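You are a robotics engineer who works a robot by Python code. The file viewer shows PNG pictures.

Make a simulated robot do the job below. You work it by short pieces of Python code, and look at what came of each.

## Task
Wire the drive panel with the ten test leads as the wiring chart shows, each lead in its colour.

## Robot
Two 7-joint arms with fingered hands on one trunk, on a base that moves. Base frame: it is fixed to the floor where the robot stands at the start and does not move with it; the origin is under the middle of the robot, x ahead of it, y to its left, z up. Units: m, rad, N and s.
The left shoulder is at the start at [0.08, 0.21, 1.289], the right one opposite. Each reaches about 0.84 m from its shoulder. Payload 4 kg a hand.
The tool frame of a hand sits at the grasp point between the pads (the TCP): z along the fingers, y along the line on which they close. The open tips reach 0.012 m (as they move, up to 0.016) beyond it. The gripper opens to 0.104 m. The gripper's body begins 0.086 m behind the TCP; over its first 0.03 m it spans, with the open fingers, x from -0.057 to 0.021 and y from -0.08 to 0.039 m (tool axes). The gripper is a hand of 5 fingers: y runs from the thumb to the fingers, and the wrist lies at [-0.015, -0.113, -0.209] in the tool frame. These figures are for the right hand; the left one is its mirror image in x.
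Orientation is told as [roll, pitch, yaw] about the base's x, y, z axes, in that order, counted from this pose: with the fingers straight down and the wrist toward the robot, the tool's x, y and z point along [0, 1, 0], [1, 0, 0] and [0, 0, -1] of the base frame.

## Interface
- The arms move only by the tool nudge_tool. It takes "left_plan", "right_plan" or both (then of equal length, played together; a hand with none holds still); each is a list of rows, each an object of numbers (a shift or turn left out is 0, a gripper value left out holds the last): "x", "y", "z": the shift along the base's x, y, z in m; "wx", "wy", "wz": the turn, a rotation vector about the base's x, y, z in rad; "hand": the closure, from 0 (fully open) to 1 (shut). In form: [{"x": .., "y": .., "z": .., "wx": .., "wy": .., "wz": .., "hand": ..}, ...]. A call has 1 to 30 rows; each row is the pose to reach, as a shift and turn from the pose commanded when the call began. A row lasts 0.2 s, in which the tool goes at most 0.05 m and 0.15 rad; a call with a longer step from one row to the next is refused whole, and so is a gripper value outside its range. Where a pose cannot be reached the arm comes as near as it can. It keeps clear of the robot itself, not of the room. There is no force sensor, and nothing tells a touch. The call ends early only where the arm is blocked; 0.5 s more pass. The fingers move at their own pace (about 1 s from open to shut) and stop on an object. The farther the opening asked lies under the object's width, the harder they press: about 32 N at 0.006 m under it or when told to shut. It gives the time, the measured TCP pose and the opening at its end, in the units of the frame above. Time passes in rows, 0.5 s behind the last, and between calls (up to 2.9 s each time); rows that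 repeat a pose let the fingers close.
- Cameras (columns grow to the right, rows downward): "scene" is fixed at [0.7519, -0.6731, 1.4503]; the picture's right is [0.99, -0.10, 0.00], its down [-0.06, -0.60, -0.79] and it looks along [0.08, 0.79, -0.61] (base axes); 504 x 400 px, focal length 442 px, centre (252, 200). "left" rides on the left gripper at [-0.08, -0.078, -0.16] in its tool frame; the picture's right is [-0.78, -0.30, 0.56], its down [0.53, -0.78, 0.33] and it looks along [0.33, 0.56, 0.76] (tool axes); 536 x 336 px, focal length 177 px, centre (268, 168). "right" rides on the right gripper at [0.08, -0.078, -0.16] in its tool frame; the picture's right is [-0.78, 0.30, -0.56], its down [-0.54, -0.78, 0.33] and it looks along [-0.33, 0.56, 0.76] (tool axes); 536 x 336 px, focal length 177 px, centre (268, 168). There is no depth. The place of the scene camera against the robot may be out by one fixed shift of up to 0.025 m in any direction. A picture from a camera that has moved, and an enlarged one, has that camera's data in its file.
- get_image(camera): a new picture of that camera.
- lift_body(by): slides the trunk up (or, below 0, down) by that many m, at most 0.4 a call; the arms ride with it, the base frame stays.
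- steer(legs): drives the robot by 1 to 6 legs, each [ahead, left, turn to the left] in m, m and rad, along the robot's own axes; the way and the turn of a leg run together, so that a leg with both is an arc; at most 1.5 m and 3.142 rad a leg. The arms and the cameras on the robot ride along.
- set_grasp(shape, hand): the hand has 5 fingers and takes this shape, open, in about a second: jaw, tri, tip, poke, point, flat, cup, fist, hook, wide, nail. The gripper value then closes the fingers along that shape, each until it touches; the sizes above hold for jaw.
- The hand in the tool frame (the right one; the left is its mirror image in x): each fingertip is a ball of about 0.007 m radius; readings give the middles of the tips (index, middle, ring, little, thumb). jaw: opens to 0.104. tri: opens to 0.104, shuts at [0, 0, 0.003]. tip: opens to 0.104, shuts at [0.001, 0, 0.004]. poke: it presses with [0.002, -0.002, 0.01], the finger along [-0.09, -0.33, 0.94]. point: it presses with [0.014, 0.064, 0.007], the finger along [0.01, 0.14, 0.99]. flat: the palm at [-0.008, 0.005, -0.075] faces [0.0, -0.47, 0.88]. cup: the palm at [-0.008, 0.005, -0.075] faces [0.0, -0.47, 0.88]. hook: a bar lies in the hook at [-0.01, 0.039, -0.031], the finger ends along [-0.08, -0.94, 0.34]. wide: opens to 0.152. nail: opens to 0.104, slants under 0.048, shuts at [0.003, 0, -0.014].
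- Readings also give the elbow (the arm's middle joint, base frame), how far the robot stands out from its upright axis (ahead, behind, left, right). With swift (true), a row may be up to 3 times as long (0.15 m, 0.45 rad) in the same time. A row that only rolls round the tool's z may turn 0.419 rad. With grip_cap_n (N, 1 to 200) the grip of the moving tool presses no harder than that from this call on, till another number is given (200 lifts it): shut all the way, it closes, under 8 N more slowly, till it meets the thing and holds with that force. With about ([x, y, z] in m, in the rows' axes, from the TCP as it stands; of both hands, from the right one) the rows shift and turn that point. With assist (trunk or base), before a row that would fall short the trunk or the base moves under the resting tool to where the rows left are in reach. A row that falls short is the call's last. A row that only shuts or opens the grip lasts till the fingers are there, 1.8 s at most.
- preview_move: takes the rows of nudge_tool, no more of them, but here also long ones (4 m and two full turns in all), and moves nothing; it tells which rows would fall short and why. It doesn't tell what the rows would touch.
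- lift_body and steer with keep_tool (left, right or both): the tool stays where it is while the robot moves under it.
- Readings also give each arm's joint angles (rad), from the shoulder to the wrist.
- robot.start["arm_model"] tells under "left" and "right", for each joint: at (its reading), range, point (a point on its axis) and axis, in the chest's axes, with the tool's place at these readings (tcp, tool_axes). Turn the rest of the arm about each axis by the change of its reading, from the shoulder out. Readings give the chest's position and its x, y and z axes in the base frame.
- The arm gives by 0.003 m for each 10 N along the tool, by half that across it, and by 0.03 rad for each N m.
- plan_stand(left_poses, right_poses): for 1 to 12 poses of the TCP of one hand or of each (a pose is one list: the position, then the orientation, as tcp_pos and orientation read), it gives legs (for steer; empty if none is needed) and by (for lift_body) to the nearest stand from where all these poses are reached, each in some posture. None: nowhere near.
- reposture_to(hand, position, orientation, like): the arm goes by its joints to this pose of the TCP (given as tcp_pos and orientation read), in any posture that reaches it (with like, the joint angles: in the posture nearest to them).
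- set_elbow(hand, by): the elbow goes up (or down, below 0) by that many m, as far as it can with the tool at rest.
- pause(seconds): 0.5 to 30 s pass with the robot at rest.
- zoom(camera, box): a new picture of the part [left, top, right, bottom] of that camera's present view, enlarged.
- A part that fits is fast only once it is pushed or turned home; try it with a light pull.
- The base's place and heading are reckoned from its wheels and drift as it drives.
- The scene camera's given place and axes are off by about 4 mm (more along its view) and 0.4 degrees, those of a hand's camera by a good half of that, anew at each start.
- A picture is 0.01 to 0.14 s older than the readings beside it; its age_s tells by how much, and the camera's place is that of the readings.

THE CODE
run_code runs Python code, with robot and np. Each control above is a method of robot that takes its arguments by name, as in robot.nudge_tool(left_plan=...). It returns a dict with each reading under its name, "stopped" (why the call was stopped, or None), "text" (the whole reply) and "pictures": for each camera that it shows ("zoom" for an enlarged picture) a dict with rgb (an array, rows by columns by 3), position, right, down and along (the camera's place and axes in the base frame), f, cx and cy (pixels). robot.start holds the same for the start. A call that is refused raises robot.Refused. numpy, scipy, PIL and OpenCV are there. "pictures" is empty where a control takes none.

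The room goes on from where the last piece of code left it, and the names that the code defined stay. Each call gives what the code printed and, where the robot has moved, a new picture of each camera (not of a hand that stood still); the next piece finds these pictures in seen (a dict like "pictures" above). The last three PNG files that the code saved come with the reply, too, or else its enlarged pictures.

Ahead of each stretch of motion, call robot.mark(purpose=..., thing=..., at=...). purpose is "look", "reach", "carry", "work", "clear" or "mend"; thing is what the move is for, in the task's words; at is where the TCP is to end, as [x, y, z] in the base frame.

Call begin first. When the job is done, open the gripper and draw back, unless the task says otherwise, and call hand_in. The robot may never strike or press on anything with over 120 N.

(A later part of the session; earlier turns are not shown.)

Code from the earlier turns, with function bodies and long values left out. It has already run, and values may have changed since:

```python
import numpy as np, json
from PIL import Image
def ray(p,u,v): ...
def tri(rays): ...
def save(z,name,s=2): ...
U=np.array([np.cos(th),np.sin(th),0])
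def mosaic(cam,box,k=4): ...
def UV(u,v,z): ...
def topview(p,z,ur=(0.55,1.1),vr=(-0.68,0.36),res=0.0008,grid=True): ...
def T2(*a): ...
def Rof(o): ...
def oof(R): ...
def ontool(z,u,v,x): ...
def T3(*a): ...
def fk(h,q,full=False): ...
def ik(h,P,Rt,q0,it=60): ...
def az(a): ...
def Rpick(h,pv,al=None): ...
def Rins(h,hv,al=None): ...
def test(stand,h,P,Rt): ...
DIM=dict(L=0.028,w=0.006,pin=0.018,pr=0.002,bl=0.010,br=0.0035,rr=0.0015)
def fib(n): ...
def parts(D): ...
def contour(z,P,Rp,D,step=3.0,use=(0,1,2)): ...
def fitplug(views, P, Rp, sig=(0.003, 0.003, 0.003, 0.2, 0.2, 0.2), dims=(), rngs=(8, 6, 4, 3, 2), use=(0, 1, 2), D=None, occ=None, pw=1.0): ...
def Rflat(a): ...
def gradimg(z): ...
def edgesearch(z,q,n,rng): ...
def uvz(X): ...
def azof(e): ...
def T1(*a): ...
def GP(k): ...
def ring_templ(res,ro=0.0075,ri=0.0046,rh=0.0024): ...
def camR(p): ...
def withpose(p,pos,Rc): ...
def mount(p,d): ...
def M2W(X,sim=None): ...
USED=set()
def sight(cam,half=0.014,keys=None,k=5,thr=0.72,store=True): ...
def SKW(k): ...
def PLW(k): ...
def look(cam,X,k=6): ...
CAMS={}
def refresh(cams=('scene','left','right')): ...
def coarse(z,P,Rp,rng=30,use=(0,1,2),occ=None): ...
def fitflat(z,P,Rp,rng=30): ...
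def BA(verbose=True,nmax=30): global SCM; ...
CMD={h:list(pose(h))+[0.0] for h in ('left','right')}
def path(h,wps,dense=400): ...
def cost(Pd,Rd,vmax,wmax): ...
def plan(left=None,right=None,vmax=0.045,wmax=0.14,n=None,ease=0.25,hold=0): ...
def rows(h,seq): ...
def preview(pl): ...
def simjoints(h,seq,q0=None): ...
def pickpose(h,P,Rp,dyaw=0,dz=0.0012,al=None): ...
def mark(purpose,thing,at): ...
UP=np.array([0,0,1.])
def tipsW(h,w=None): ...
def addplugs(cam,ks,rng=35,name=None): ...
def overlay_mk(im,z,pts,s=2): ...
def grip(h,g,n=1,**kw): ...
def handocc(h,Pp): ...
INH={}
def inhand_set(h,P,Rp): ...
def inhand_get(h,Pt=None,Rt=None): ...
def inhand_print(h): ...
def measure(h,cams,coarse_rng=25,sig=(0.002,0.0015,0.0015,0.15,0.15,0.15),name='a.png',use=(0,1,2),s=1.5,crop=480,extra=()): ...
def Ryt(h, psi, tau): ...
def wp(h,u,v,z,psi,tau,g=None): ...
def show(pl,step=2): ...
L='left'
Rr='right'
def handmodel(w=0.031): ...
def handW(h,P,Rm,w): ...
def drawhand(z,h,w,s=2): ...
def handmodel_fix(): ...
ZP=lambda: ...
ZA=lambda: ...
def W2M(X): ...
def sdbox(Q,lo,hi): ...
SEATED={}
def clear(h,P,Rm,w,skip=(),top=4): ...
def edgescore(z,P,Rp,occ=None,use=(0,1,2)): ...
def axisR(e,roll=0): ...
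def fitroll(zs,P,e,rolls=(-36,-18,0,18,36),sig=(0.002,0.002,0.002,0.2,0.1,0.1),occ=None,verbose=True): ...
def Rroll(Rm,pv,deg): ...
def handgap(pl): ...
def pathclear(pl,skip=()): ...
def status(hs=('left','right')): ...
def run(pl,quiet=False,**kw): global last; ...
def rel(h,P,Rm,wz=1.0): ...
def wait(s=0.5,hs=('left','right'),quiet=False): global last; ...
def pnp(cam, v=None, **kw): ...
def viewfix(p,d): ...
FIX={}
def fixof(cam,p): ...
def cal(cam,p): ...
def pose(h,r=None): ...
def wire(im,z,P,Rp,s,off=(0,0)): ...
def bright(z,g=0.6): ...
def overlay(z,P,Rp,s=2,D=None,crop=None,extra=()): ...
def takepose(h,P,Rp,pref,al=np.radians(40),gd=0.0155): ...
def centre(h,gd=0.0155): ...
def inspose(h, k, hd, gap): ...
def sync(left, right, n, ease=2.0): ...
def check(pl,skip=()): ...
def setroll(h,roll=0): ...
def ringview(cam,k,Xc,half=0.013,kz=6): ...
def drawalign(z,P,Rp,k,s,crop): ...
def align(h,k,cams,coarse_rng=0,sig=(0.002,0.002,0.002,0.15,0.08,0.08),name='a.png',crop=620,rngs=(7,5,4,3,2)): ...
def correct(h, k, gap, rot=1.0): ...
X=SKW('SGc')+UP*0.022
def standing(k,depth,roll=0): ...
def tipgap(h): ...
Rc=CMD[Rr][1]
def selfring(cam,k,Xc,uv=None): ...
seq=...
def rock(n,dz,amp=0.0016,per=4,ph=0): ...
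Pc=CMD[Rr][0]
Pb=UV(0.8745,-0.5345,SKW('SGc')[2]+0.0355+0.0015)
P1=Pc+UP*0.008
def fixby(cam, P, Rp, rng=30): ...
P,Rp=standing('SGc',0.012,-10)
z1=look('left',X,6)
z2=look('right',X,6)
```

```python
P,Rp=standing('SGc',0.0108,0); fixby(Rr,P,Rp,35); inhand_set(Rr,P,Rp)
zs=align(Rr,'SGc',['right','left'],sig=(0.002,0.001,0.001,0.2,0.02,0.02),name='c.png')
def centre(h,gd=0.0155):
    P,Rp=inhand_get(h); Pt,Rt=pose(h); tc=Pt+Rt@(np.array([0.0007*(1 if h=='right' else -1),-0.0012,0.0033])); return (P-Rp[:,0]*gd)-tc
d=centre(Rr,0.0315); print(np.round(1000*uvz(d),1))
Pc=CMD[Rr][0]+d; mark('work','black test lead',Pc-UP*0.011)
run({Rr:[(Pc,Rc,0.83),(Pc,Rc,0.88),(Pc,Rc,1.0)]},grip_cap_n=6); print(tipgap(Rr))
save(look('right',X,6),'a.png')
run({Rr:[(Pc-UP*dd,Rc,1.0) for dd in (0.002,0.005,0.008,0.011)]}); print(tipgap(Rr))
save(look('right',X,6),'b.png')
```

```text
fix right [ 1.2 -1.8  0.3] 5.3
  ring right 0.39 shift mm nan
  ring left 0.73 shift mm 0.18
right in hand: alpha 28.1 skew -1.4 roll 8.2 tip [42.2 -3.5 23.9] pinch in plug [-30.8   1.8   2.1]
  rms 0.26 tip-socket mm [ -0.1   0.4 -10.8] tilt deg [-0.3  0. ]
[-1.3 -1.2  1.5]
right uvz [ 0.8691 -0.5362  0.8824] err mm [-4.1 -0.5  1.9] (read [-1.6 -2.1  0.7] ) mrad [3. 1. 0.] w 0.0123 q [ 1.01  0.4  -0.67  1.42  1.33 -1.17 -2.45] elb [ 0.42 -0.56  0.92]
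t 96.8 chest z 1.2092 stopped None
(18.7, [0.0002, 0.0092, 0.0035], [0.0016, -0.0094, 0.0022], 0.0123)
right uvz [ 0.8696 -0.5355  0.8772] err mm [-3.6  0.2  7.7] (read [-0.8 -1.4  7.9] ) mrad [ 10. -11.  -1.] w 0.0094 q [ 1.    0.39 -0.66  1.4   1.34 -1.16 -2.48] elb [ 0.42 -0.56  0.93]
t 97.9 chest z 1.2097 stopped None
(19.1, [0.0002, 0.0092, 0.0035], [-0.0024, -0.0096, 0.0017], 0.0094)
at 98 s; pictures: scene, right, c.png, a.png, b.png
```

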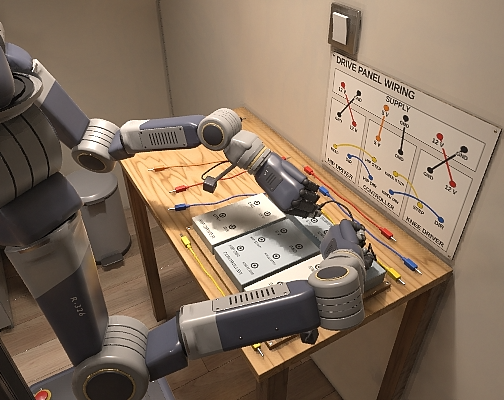

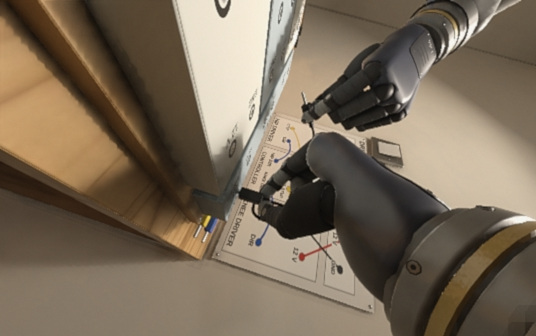

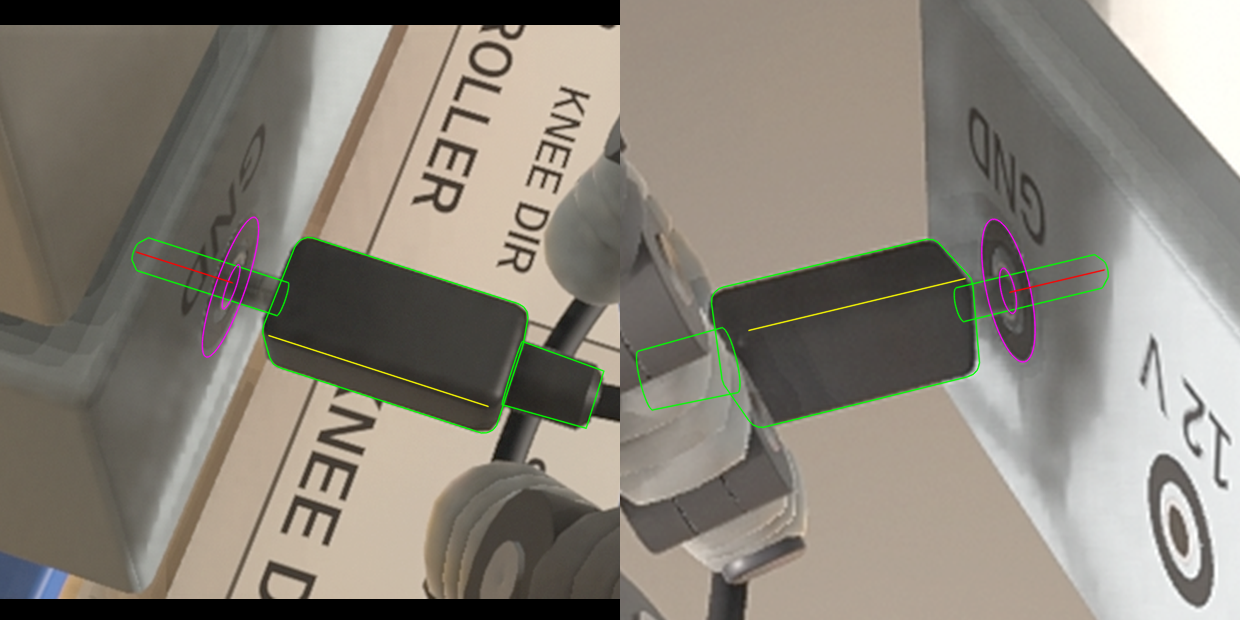

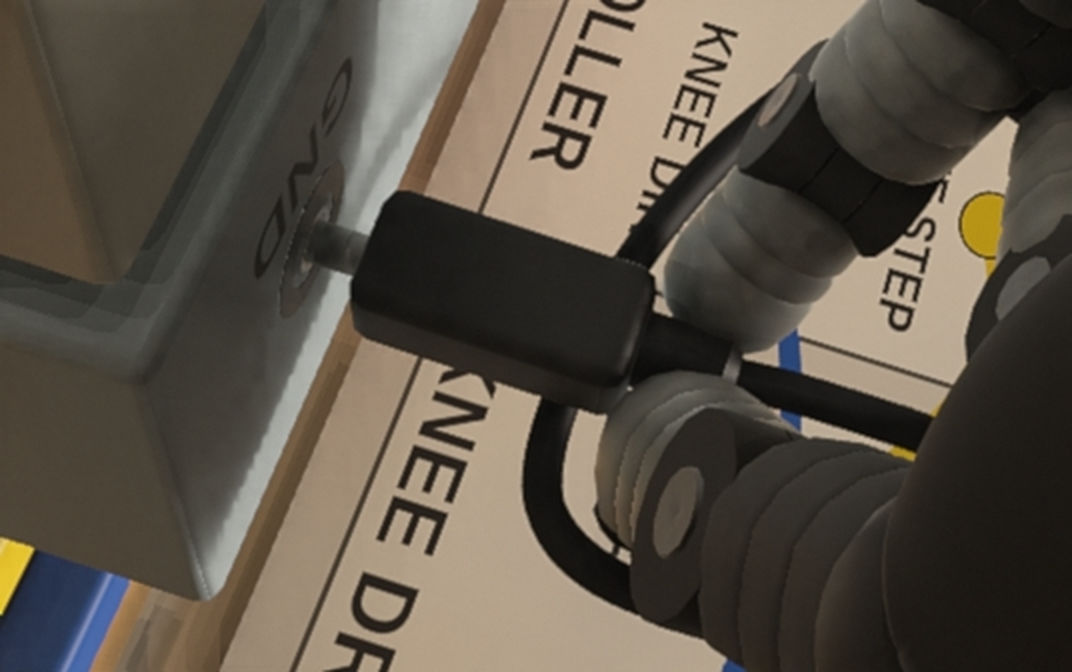

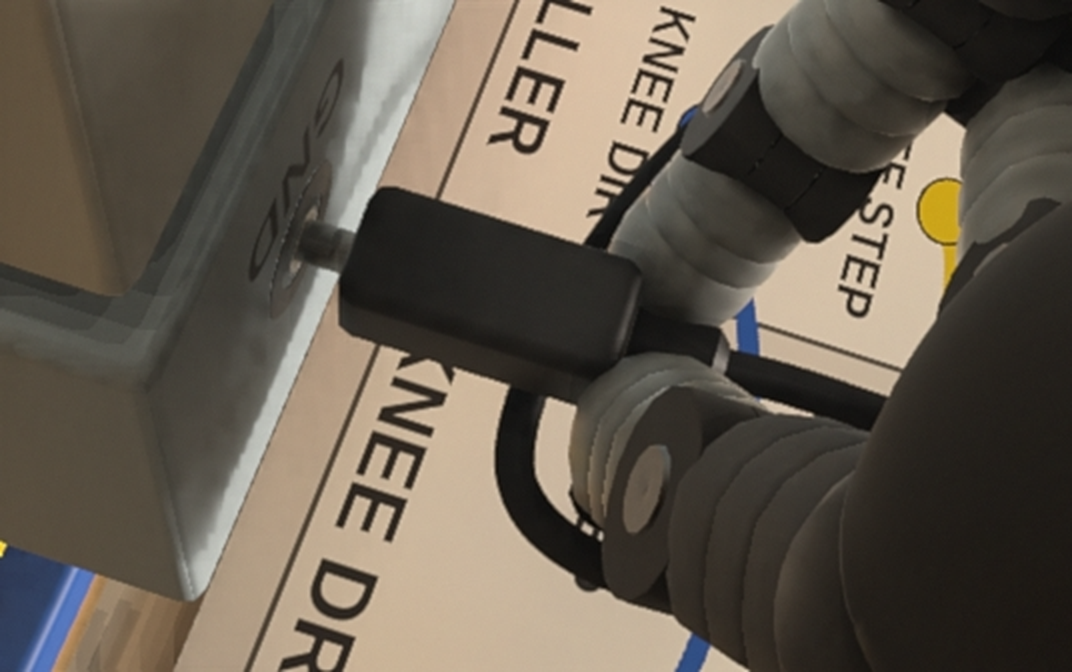

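```python
Pc=CMD[Rr][0]
run({Rr:[(Pc+d,Rc,1.0) for d in rock(9,0.0035,amp=0.002,ph=np.pi/2)]},grip_cap_n=8); print(tipgap(Rr))
pnp(L)
z1=look('left',X,6); z2=look('right',X,6)
Image.fromarray(overlay(z1,*standing('SGc',0.0108))).save('a.png');Image.fromarray(overlay(z2,None,None)).save('b.png')
```

```text
right uvz [ 0.8687 -0.5355  0.8738] err mm [-4.5  0.2  7.8] (read [-0.6 -0.7  6.7] ) mrad [ 8. -8. -3.] w 0.0078 q [ 1.    0.38 -0.66  1.39  1.34 -1.15 -2.49] elb [ 0.41 -0.56  0.92]
t 100.0 chest z 1.2095 stopped None
(17.3, [0.0027, 0.0084, 0.0029], [-0.0004, -0.0086, 0.0021], 0.0078)
left 14 mean off mm [-0.46  1.72] score 0.94
  pnp left 14 [ 0.4 -1.8 -0.   0.3 -1.4  1.4] px 0.04
at 100 s; pictures: scene, right, a.png, b.png
```

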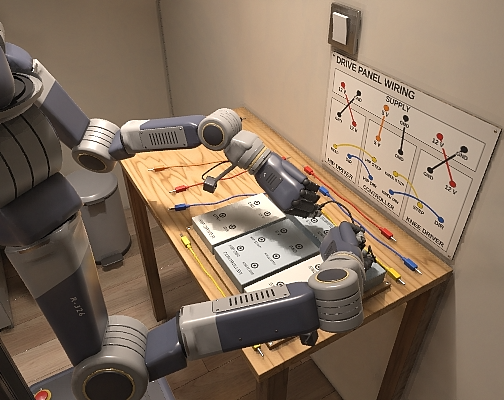

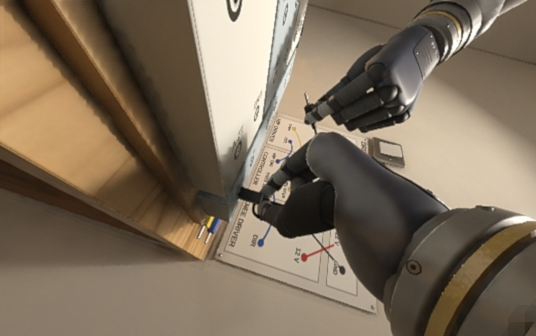

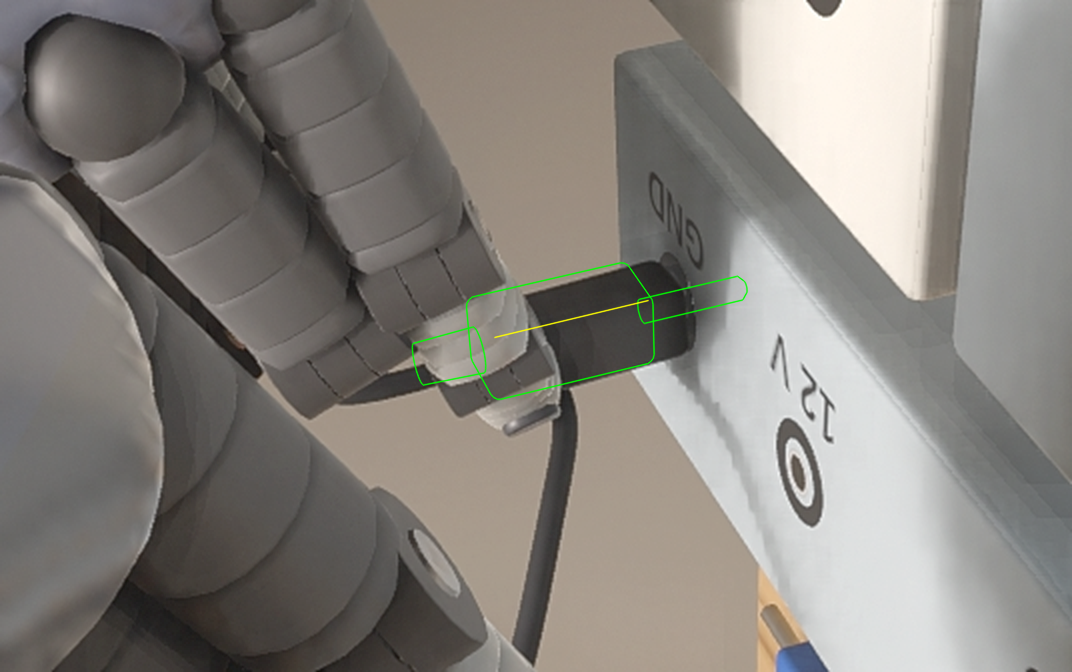

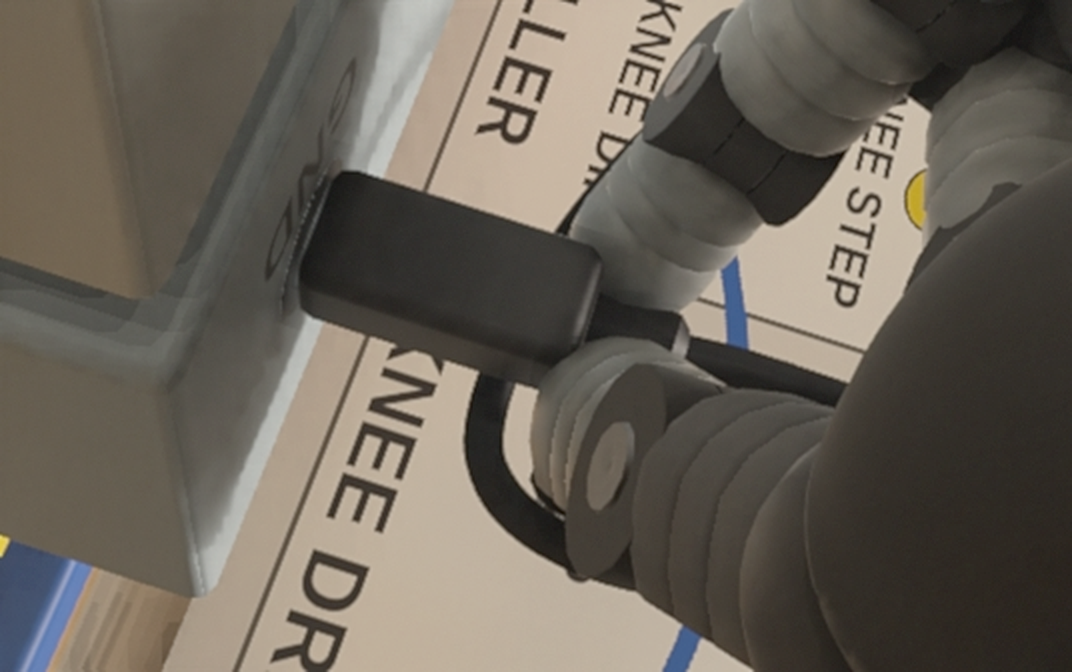

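```python
Pc=CMD[Rr][0]
run({Rr:[(Pc+UP*dd,Rc,1.0) for dd in (0.005,0.009,0.011)]},grip_cap_n=4); print(tipgap(Rr))
z1=look('left',X,6); z2=look('right',X,6)
Image.fromarray(overlay(z1,*standing('SGc',0.0163))).save('a.png');Image.fromarray(overlay(z2,None,None)).save('b.png'); save(look('scene',UV(0.87,-0.48,0.88),4),'c.png')
```

```text
right uvz [ 0.8693 -0.536   0.8764] err mm [-3.9 -0.3 -0.6] (read [-1.6 -0.1  0.4] ) mrad [ 0.  3. -1.] w 0.0056 q [ 1.    0.39 -0.66  1.41  1.32 -1.17 -2.46] elb [ 0.41 -0.56  0.92]
t 101.1 chest z 1.2084 stopped None
(17.3, [0.0007, 0.0088, 0.0034], [0.0008, -0.0085, 0.0026], 0.0056)
at 101 s; pictures: scene, right, a.png, b.png, c.png
```

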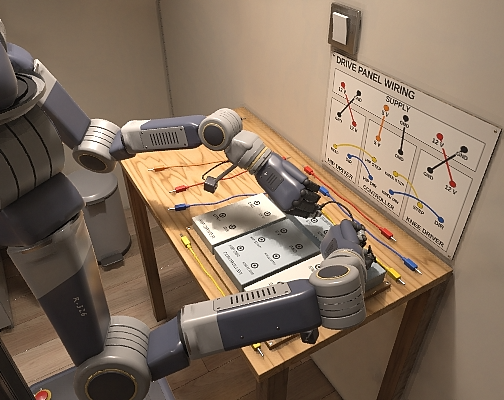

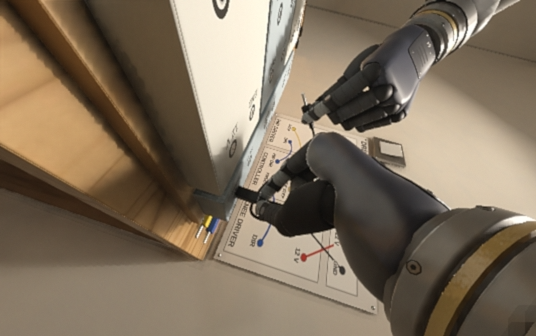

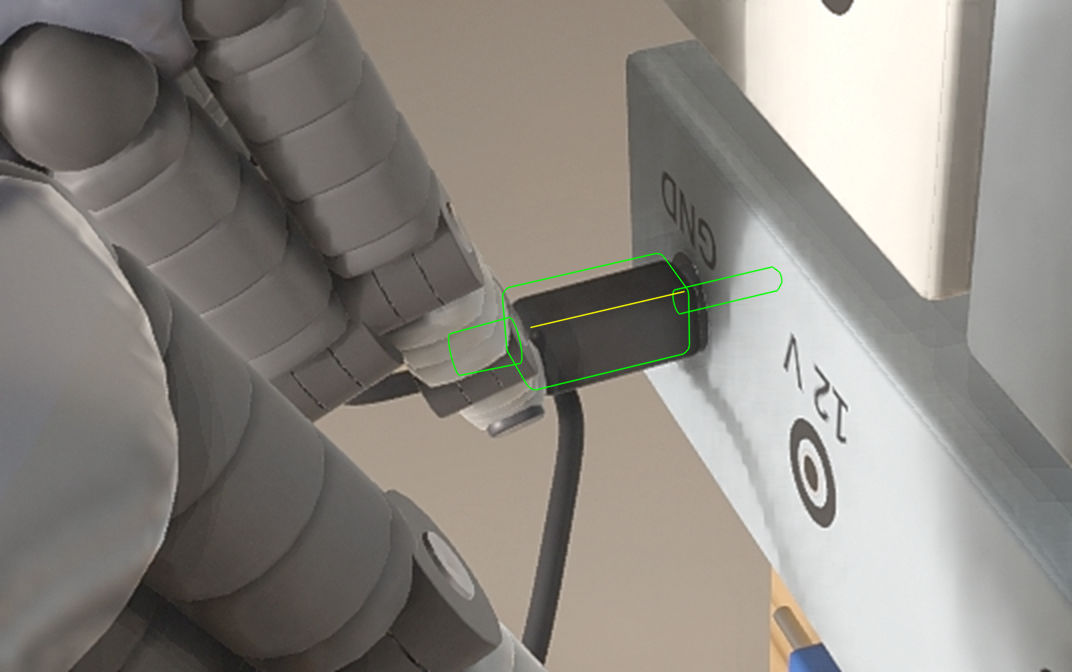

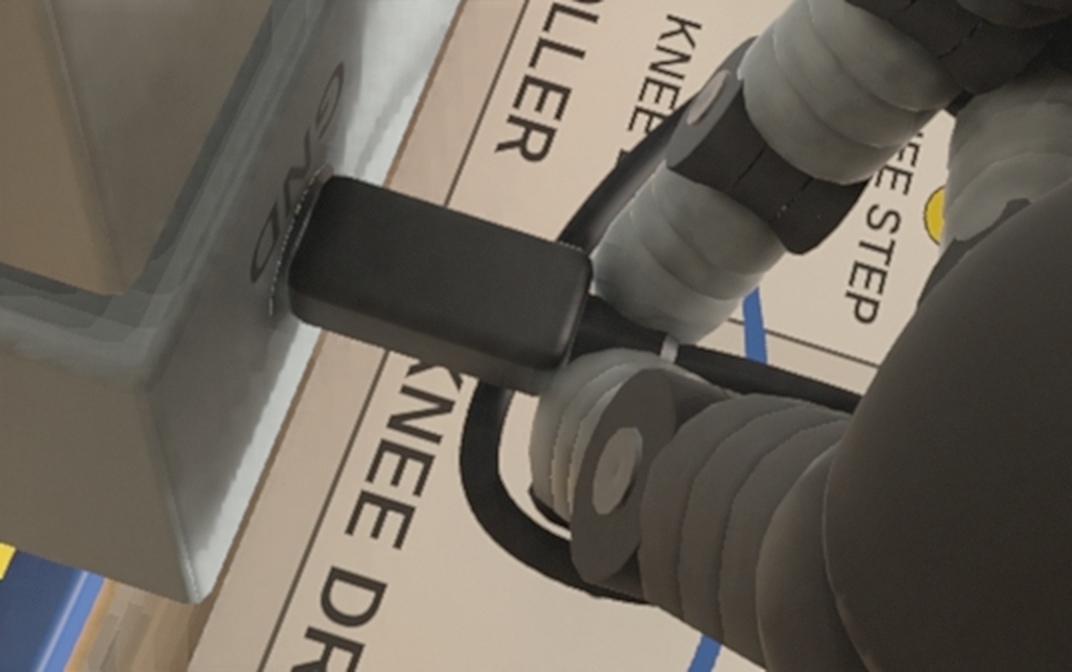

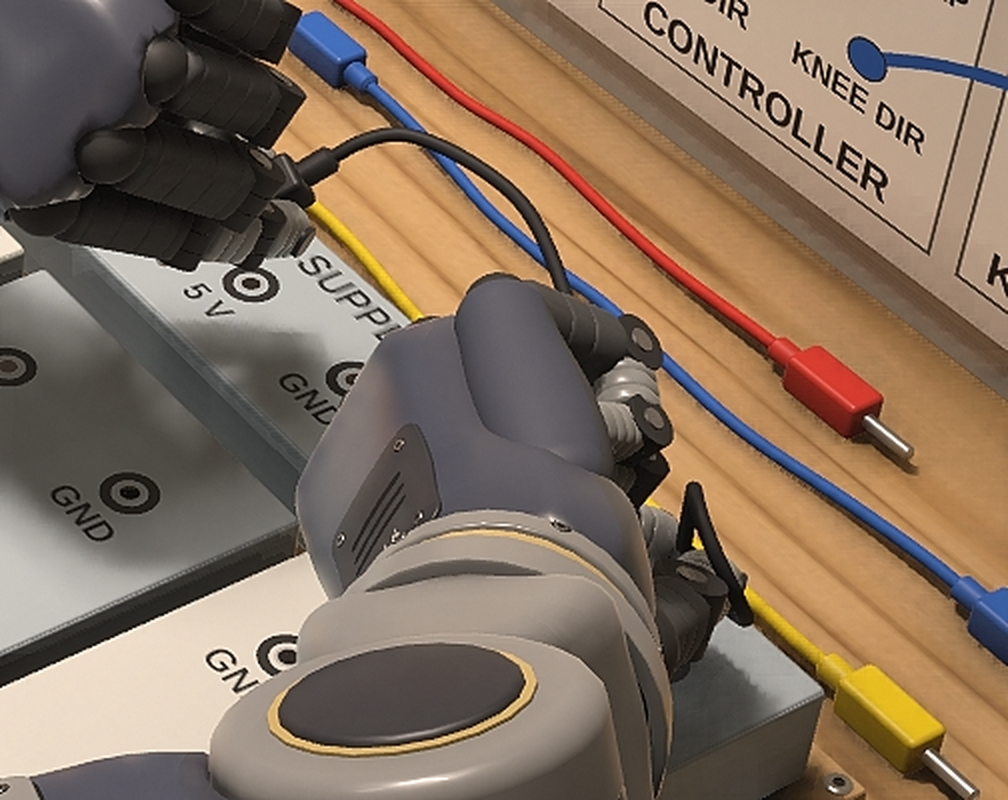

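```python
SEATED['SGc']='black'; USED.add('SGc')
Pc=CMD[Rr][0]; Pw=UV(0.79,-0.635,0.925); Rw=Rins(Rr,az(-15))
mark('clear','black test lead',Pw)
pl=plan(right=[(Pc+UV(-0.012,0,0.003),Rc,0.76),(Pc+UV(-0.04,-0.012,0.02),Rc,0.72),(Pw,Rw,0.70)],vmax=0.03)
pl[Rr]=[(Pc,Rc,0.76)]+pl[Rr]
check(pl); run(pl); pnp(L); pnp(Rr)
PtL=pose(L)[0]
zs=[look(c,PtL) for c in ('left','right','scene')]
save(zs[0],'a.png');save(zs[1],'b.png');save(look('scene',UV(0.87,-0.48,0.88),4),'c.png')
```

```text
right min margin 0.54 max err 0.0 max dq 0.09
hand gap 0.045
right tightest ((4.1, 'SGc', 'thumb tip'), 0)
tcp dist [0.134 0.138 0.177 0.229]
right max step 0.026 0.085
['every row is in reach']
right uvz [ 0.7866 -0.6352  0.9265] err mm [-3.4 -0.2  1.5] (read [-1.4 -1.4  0.2] ) mrad [2. 1. 4.] w 0.031 q [ 1.27  0.35 -0.59  1.72  1.14 -1.42 -2.11] elb [ 0.39 -0.56  0.92]
t 103.8 chest z 1.2082 stopped None
left 14 mean off mm [-2.86  2.49] score 0.93
  pnp left 13 [ 0.4 -0.8  1.6 -1.1  0.7  0.3] px 0.04
right 13 mean off mm [-1.95  1.03] score 0.92
  pnp right 13 [ 1.6 -1.5  0.1  0.2  0.1 -1. ] px 0.03
at 104 s; pictures: scene, right, a.png, b.png, c.png
```

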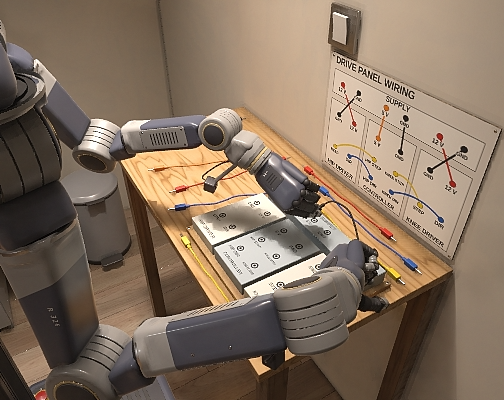

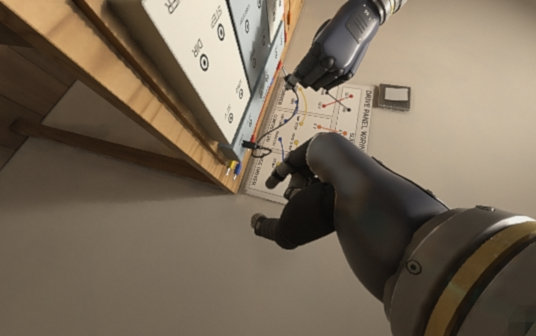

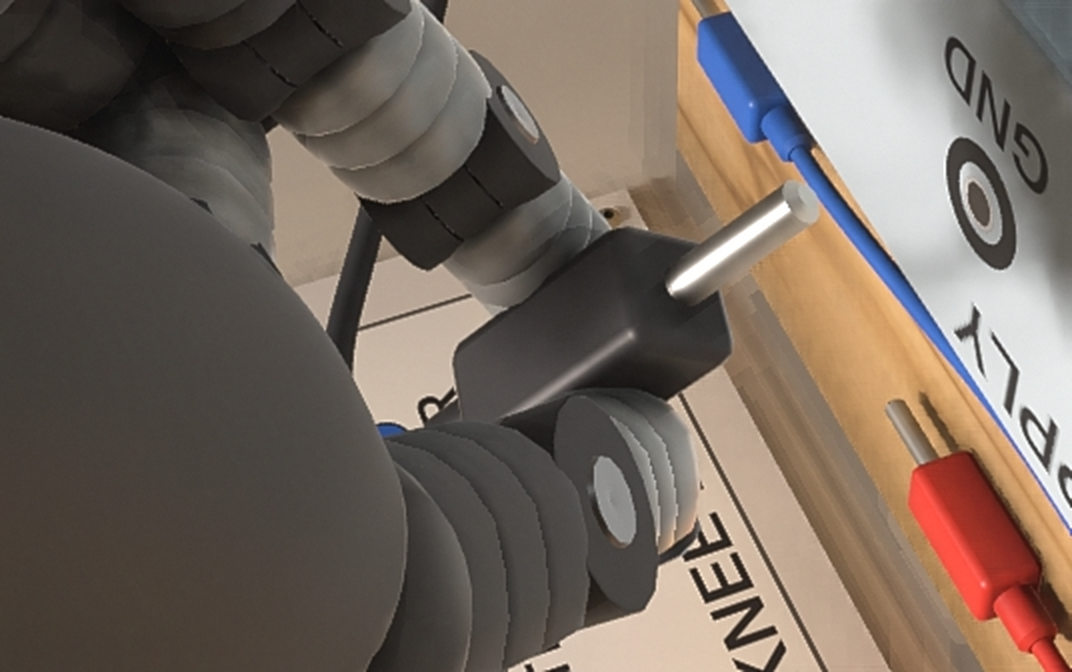

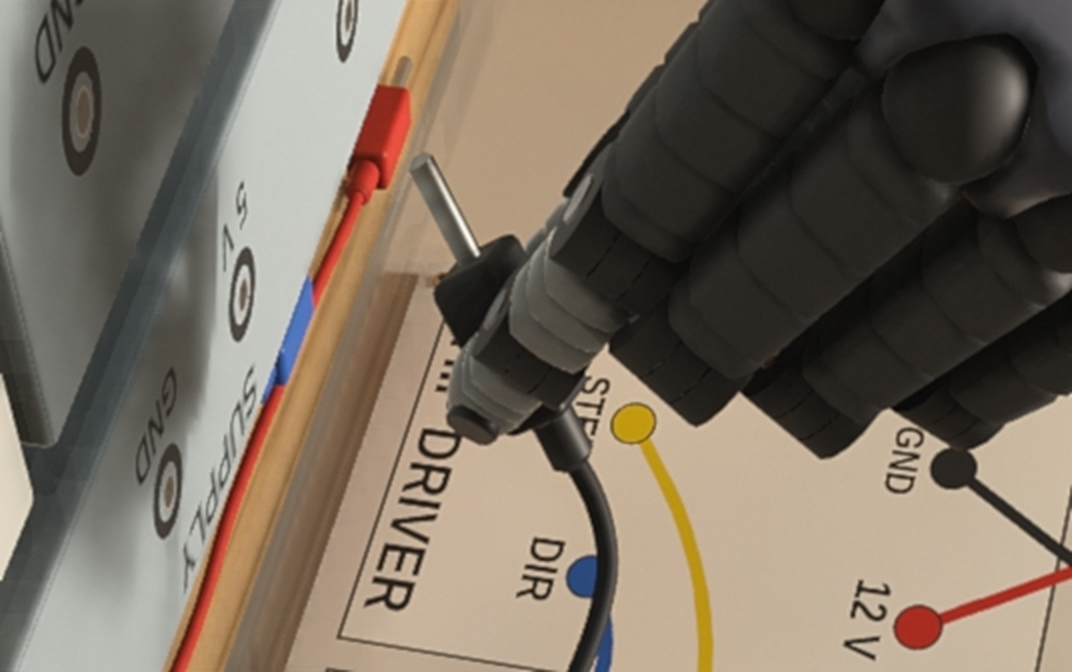

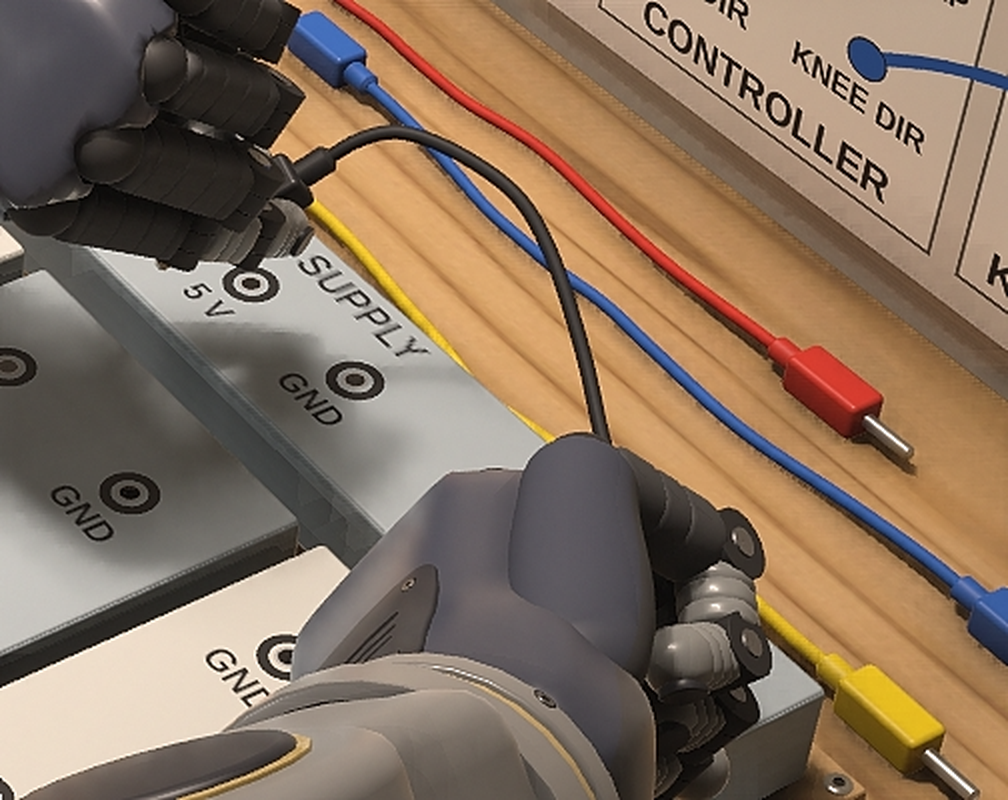

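```python
tip,e1=tri([ray(zs[0],803/2,200/2),ray(zs[1],420/2,160/2)]); b0,e2=tri([ray(zs[0],683/2,288/2),ray(zs[1],472/2,256/2)]); print(np.round(e1,4),np.round(e2,4),np.linalg.norm(tip-b0))
bt,e3=tri([ray(zs[1],576/2,461/2),ray(look('scene',UV(0.87,-0.48,0.88),4),333/2,155/2)]); print(e3,np.linalg.norm(tip-bt))
e=(tip-bt)/np.linalg.norm(tip-bt); inhand_set(L,tip-e*0.0163,axisR(e)); setroll(L,0)
zs=measure(L,['left','right','scene'],coarse_rng=0,sig=(0.002,0.002,0.002,0.3,0.1,0.1),crop=440)
save(look('right',SKW('SGc')+UP*0.04,4),'b.png')
```

```text
[0. 0.] [0.0001 0.0001] 0.015317052252581972
[np.float64(0.00036529516303673295), np.float64(0.0003652951630368798)] 0.05077687096275695
left in hand: alpha -17.1 skew -4.4 roll 2.4 tip [-29.9  -4.1  -4.1] pinch in plug [-13.8   0.3   1.1]
  rms 0.44 pin dir [-0.771   0.2862 -0.5689] tip [ 0.8285 -0.3968  0.8787]
at 104 s; pictures: a.png, b.png
```

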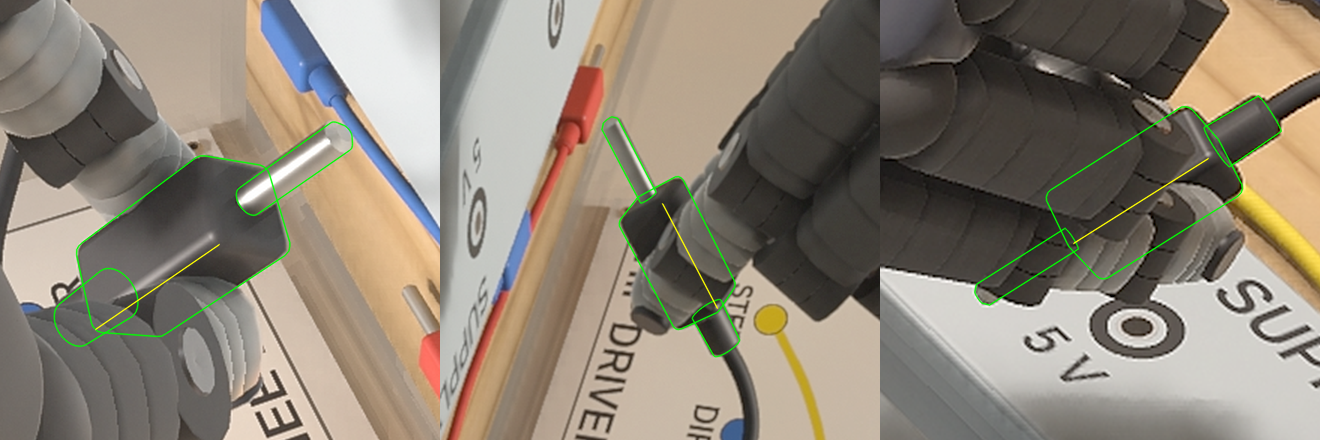

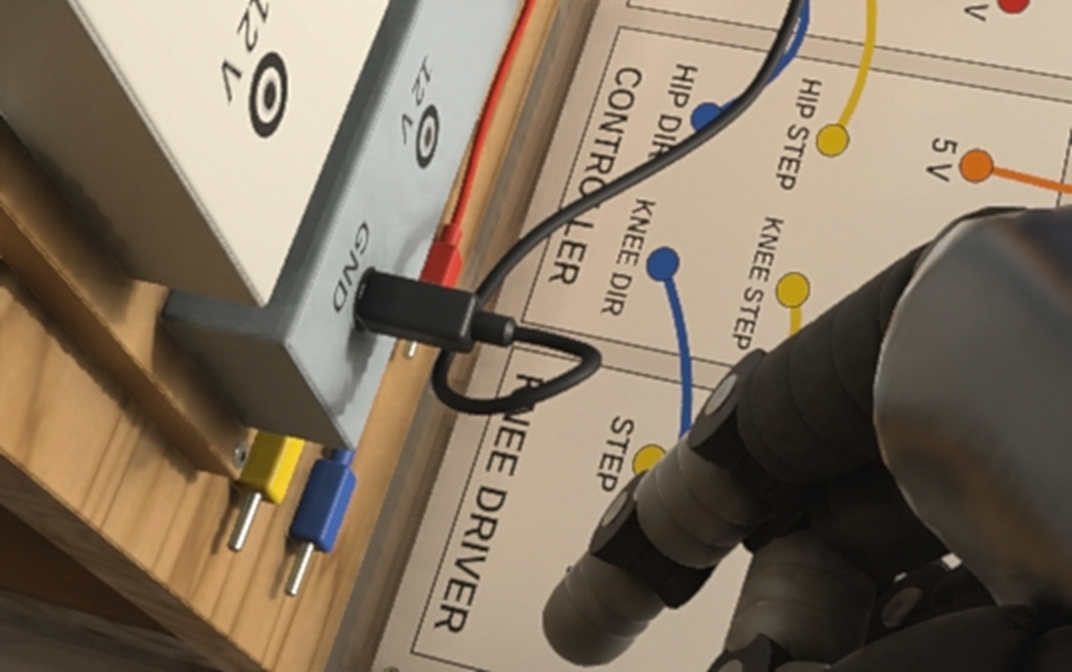

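```python
def MW(u,v,z): return M2W(UV(u,v,z))
edge=MW(0.8995,-0.455,0.8465); print(uvz(edge))
P,Rp=inhand_get(L); Pt,Rt=pose(L); e=Rp[:,0]; tip=P+e*DIM['pin']; piv=P-e*0.0138
hb=-np.array([e[0],e[1],0]); hb/=np.linalg.norm(hb); b0=np.arcsin(-e[2]); off=(CMD[L][0]+UV(-0.001,-0.0005,0.0015))-Pt; print('off',uvz(off))
def cmd_for(pv): return pv+(Pt-piv)+UV(0.001,0.0005,-0.0015)
T0=edge+U*0.0018-UP*0.009; RL=CMD[L][1]
def arc(b,slide,press): return cmd_for(T0+UP*slide+hb*(0.0301*np.cos(b)-press)+UP*0.0301*np.sin(b))
S0_=arc(b0,0,-0.004)
pl=plan(left=[(S0_+UV(-0.02,0.015,0.035),RL),(S0_+UV(0.003,0,0.02),RL),(S0_,RL)],vmax=0.025)
bs=np.radians([38,48,58,68,78,88,96]); pl[L]+=[(arc(b,0.004*(i+1)/len(bs),0.0008),RL,1.0) for i,b in enumerate(bs)]
check(pl)
for P_,_,_ in pl[L][-8:]: print(uvz(P_),clear(L,P_,RL,0.008,top=2))
```

```text
[ 0.8997 -0.4557  0.842 ]
off [ 0.0006  0.0011 -0.    ]
left min margin 0.64 max err 0.0 max dq 0.15
hand gap 0.119
left tightest ((8.3, 'blocks', 'index mid'), 7)
tcp dist [0.235 0.222 0.223 0.229 0.224 0.22  0.217]
left max step 0.022 0.0
['every row is in reach']
[ 0.9261 -0.4664  0.8524] [(9.1, 'blocks', 'index mid'), (9.1, 'blocks', 'index tip')]
[ 0.9207 -0.4644  0.8544] [(8.4, 'blocks', 'index mid'), (8.4, 'blocks', 'index tip')]
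[ 0.9173 -0.4632  0.8588] [(11.4, 'blocks', 'index tip'), (12.1, 'blocks', 'index mid')]
[ 0.9134 -0.4617  0.8625] [(13.6, 'blocks', 'index tip'), (15.8, 'blocks', 'index mid')]
[ 0.909  -0.4601  0.8655] [(15.0, 'blocks', 'index tip'), (17.2, 'blocks', 'thumb tip')]
[ 0.9043 -0.4583  0.8676] [(15.5, 'blocks', 'index tip'), (17.0, 'blocks', 'thumb tip')]
[ 0.8994 -0.4565  0.8688] [(16.2, 'blocks', 'index tip'), (16.8, 'blocks', 'thumb tip')]
[ 0.8955 -0.4551  0.8692] [(16.6, 'blocks', 'index tip'), (16.8, 'blocks', 'thumb tip')]
at 104 s; pictures: scene
```

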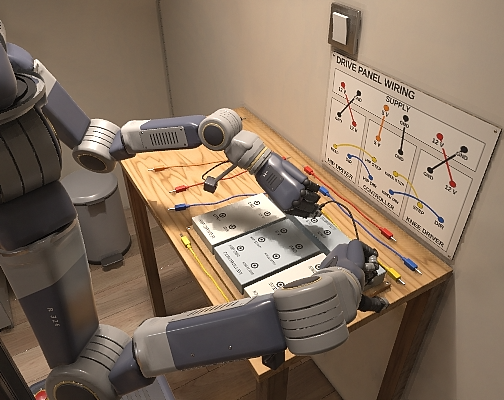

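```python
mark('mend','black test lead',pl[L][-1][0])
run(pl,grip_cap_n=5); print(tipgap(L)); pnp(L); pnp(Rr)
def inhand_guess(h,al,gd=0.0145,skew=-3):
    s=1 if h=='right' else -1; a=np.radians(al); k=np.radians(skew); e=np.array([s*np.cos(a)*np.cos(k),np.sin(k),np.sin(a)*np.cos(k)])
    INH[h]=(np.array([s*0.0007,-0.0015,0.0033])+e*gd,axisR(e)); setroll(h,0)
inhand_guess(L,42,0.0138)
zs=measure(L,['left','right','scene'],coarse_rng=35,sig=(0.002,0.002,0.002,0.2,0.15,0.1),crop=440)
```

```text
left uvz [ 0.8933 -0.4547  0.8714] err mm [-2.2  0.4  2.2] (read [0.2 0.9 0.7] ) mrad [ 4. -1.  3.] w 0.0024 q [-0.27  0.78 -0.7   0.97  0.68 -0.6  -1.42] elb [ 0.57 -0.09  0.99]
t 107.1 chest z 1.2082 stopped None
(16.0, [-0.0004, 0.0057, 0.0038], [-0.0003, -0.0103, 0.0028], 0.0024)
left 8 mean off mm [-0.14  0.98] score 0.91
  pnp left 7 [ 1.2 -1.5 -0.6 -0.4 -0.6  0.3] px 0.04
right 12 mean off mm [-1.95  1.05] score 0.92
  pnp right 10 [ 1.7 -1.6  0.1  0.2  0.1 -0.7] px 0.02
left in hand: alpha 47.7 skew -6.2 roll -8.2 tip [-20.4  -5.9  27.5] pinch in plug [-15.3   0.4   1.4]
  rms 0.4 pin dir [ 0.2018  0.1132 -0.9729] tip [ 0.9044 -0.4514  0.8382]
at 107 s; pictures: scene, left, a.png
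```

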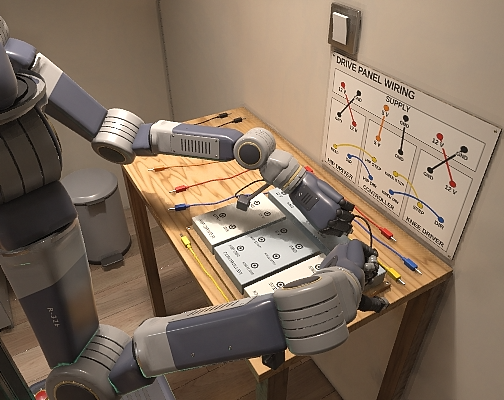

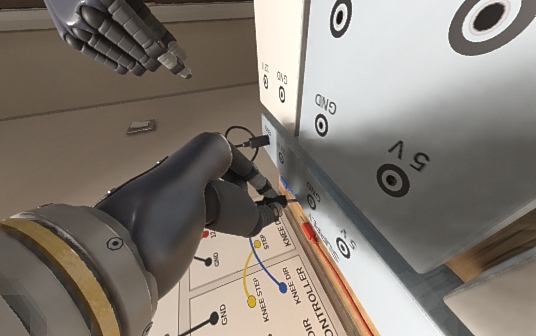

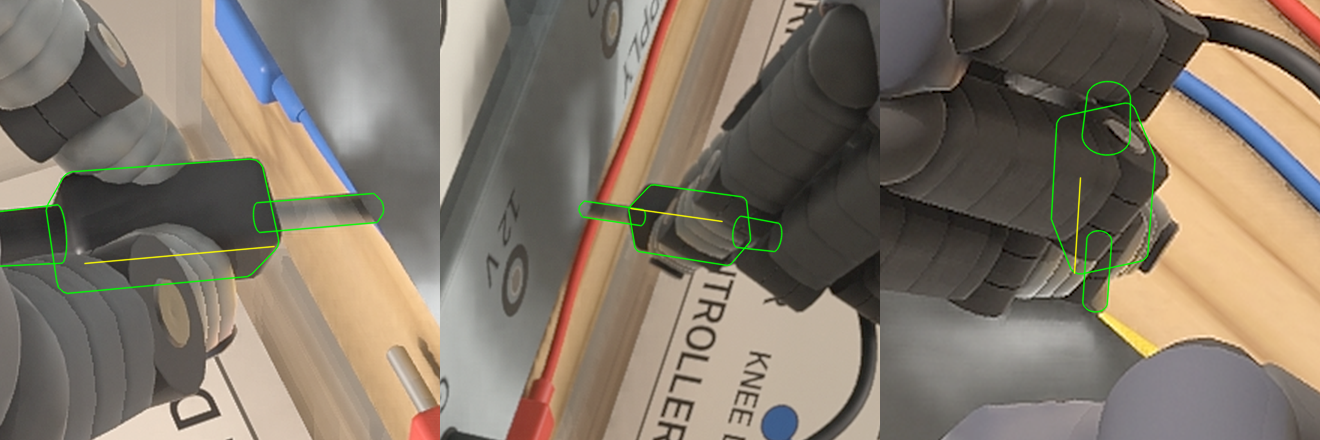

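```python
Pi,Ri=inspose(L,'KG',-15,0.007); Pi=Pi+UV(0.0005,-0.0005,-0.001)
Pc=CMD[L][0]
pl=plan(left=[(Pc+UV(0.003,0,0.014),RL),(UV(0.86,-0.47,0.895),Ri),(Pi+UP*0.006,Ri),(Pi,Ri)],vmax=0.025)
check(pl); mark('carry','black test lead',Pi-UP*0.011)
run(pl); pnp(L); pnp(Rr); print(tipgap(L))
zs=align(L,'KG',['left','right'],coarse_rng=15)
```

```text
left min margin 0.92 max err 0.0 max dq 0.1
hand gap 0.055
left tightest ((24.4, 'blocks', 'index tip'), 0)
tcp dist [0.215 0.186 0.155 0.146]
left max step 0.025 0.106
['every row is in reach']
left uvz [ 0.7961 -0.4946  0.8861] err mm [-0.7  1.2  3.5] (read [-0.1  0.1  1.5] ) mrad [1. 2. 3.] w 0.003 q [-0.32  0.68 -0.69  1.22  0.62 -0.75 -1.15] elb [ 0.54 -0.09  0.97]
t 108.8 chest z 1.2082 stopped None
left 10 mean off mm [2.35 2.26] score 0.93
  pnp left 10 [-0.6 -2.7 -1.2  0.4 -0.3 -0.7] px 0.03
right 12 mean off mm [-2.02  0.9 ] score 0.93
  pnp right 12 [ 1.7 -1.6  0.2  0.1  0.1 -0.9] px 0.02
(16.3, [-0.0024, 0.0058, 0.0047], [-0.0003, -0.0103, 0.0028], 0.003)
  ring left 0.88 shift mm 0.13
  ring right 0.87 shift mm 0.07
left in hand: alpha 42.0 skew -5.9 roll -3.7 tip [-23.   -5.4  25.6] pinch in plug [-14.6   0.    1.8]
  rms 0.5 tip-socket mm [-5.2 -1.3  8. ] tilt deg [-5.6  1.2]
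at 109 s; pictures: scene, left, a.png
```

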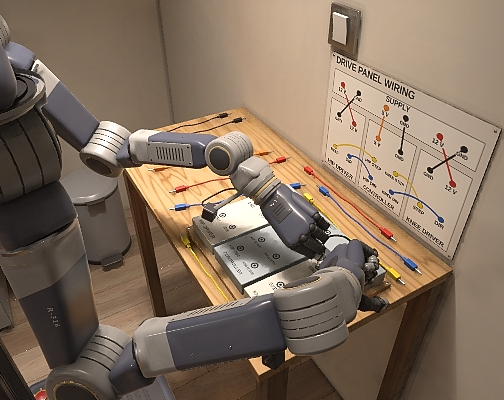

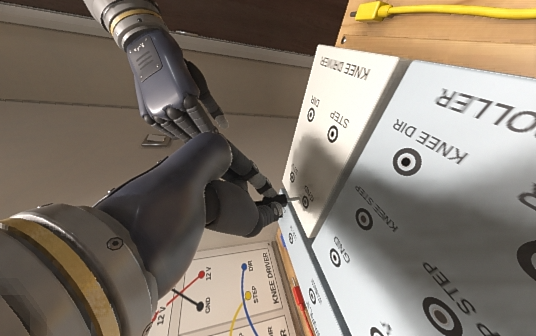

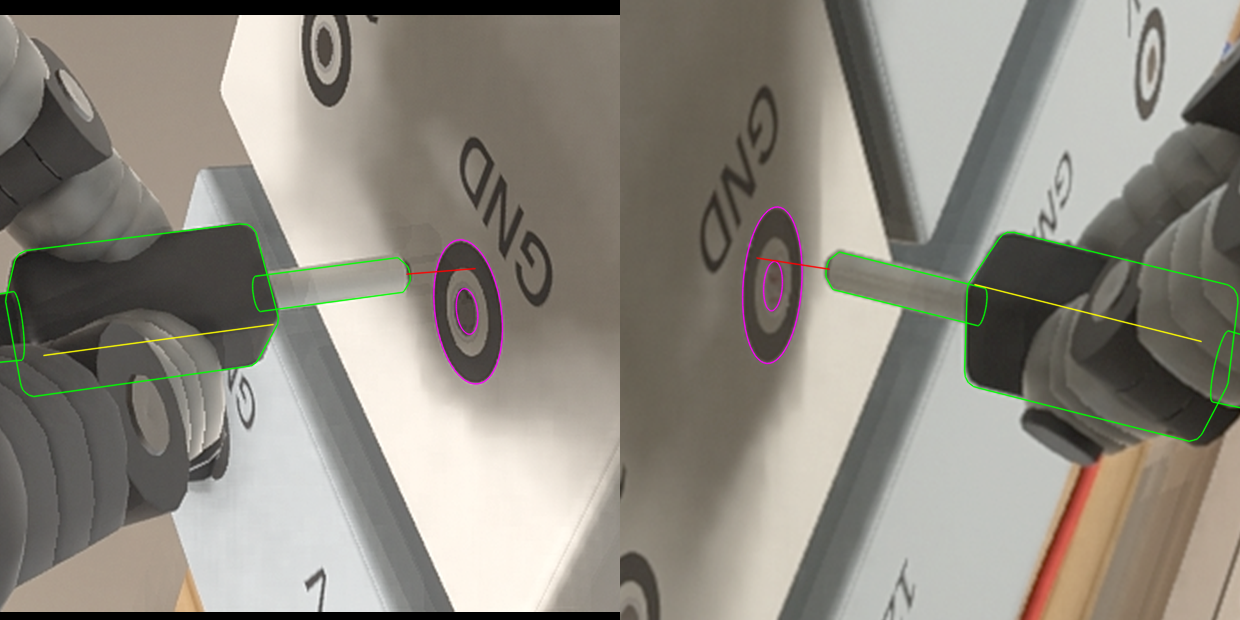

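```python
Pc,Rc=correct(L,'KG',0.0025)
run(plan(left=[(Pc,Rc)],n=2,ease=0)); pnp(L); pnp(Rr)
zs=align(L,'KG',['left','right'],coarse_rng=15)
```

```text
left uvz [ 0.798  -0.4942  0.8787] err mm [-0.6 -0.5  1.8] (read [-0.9 -0.5  0.4] ) mrad [ 4.  1. -7.] w 0.003 q [-0.3   0.62 -0.71  1.23  0.58 -0.64 -1.2 ] elb [ 0.53 -0.09  0.96]
t 110.1 chest z 1.2082 stopped None
left 10 mean off mm [2.   1.91] score 0.92
  pnp left 9 [-0.2 -2.3 -0.8  0.2  0.4  1.7] px 0.03
right 11 mean off mm [-1.98  1.05] score 0.92
  pnp right 10 [ 1.7 -1.6  0.1  0.2  0.1 -0.8] px 0.02
  ring left 0.83 shift mm 0.1
  ring right 0.8 shift mm 0.0
left in hand: alpha 41.6 skew -5.6 roll -6.3 tip [-23.2  -5.1  25.4] pinch in plug [-14.5   0.1   1.9]
  rms 0.45 tip-socket mm [ 0.4 -1.5  1.2] tilt deg [-0.3 -0. ]
at 110 s; pictures: scene, left, a.png
```

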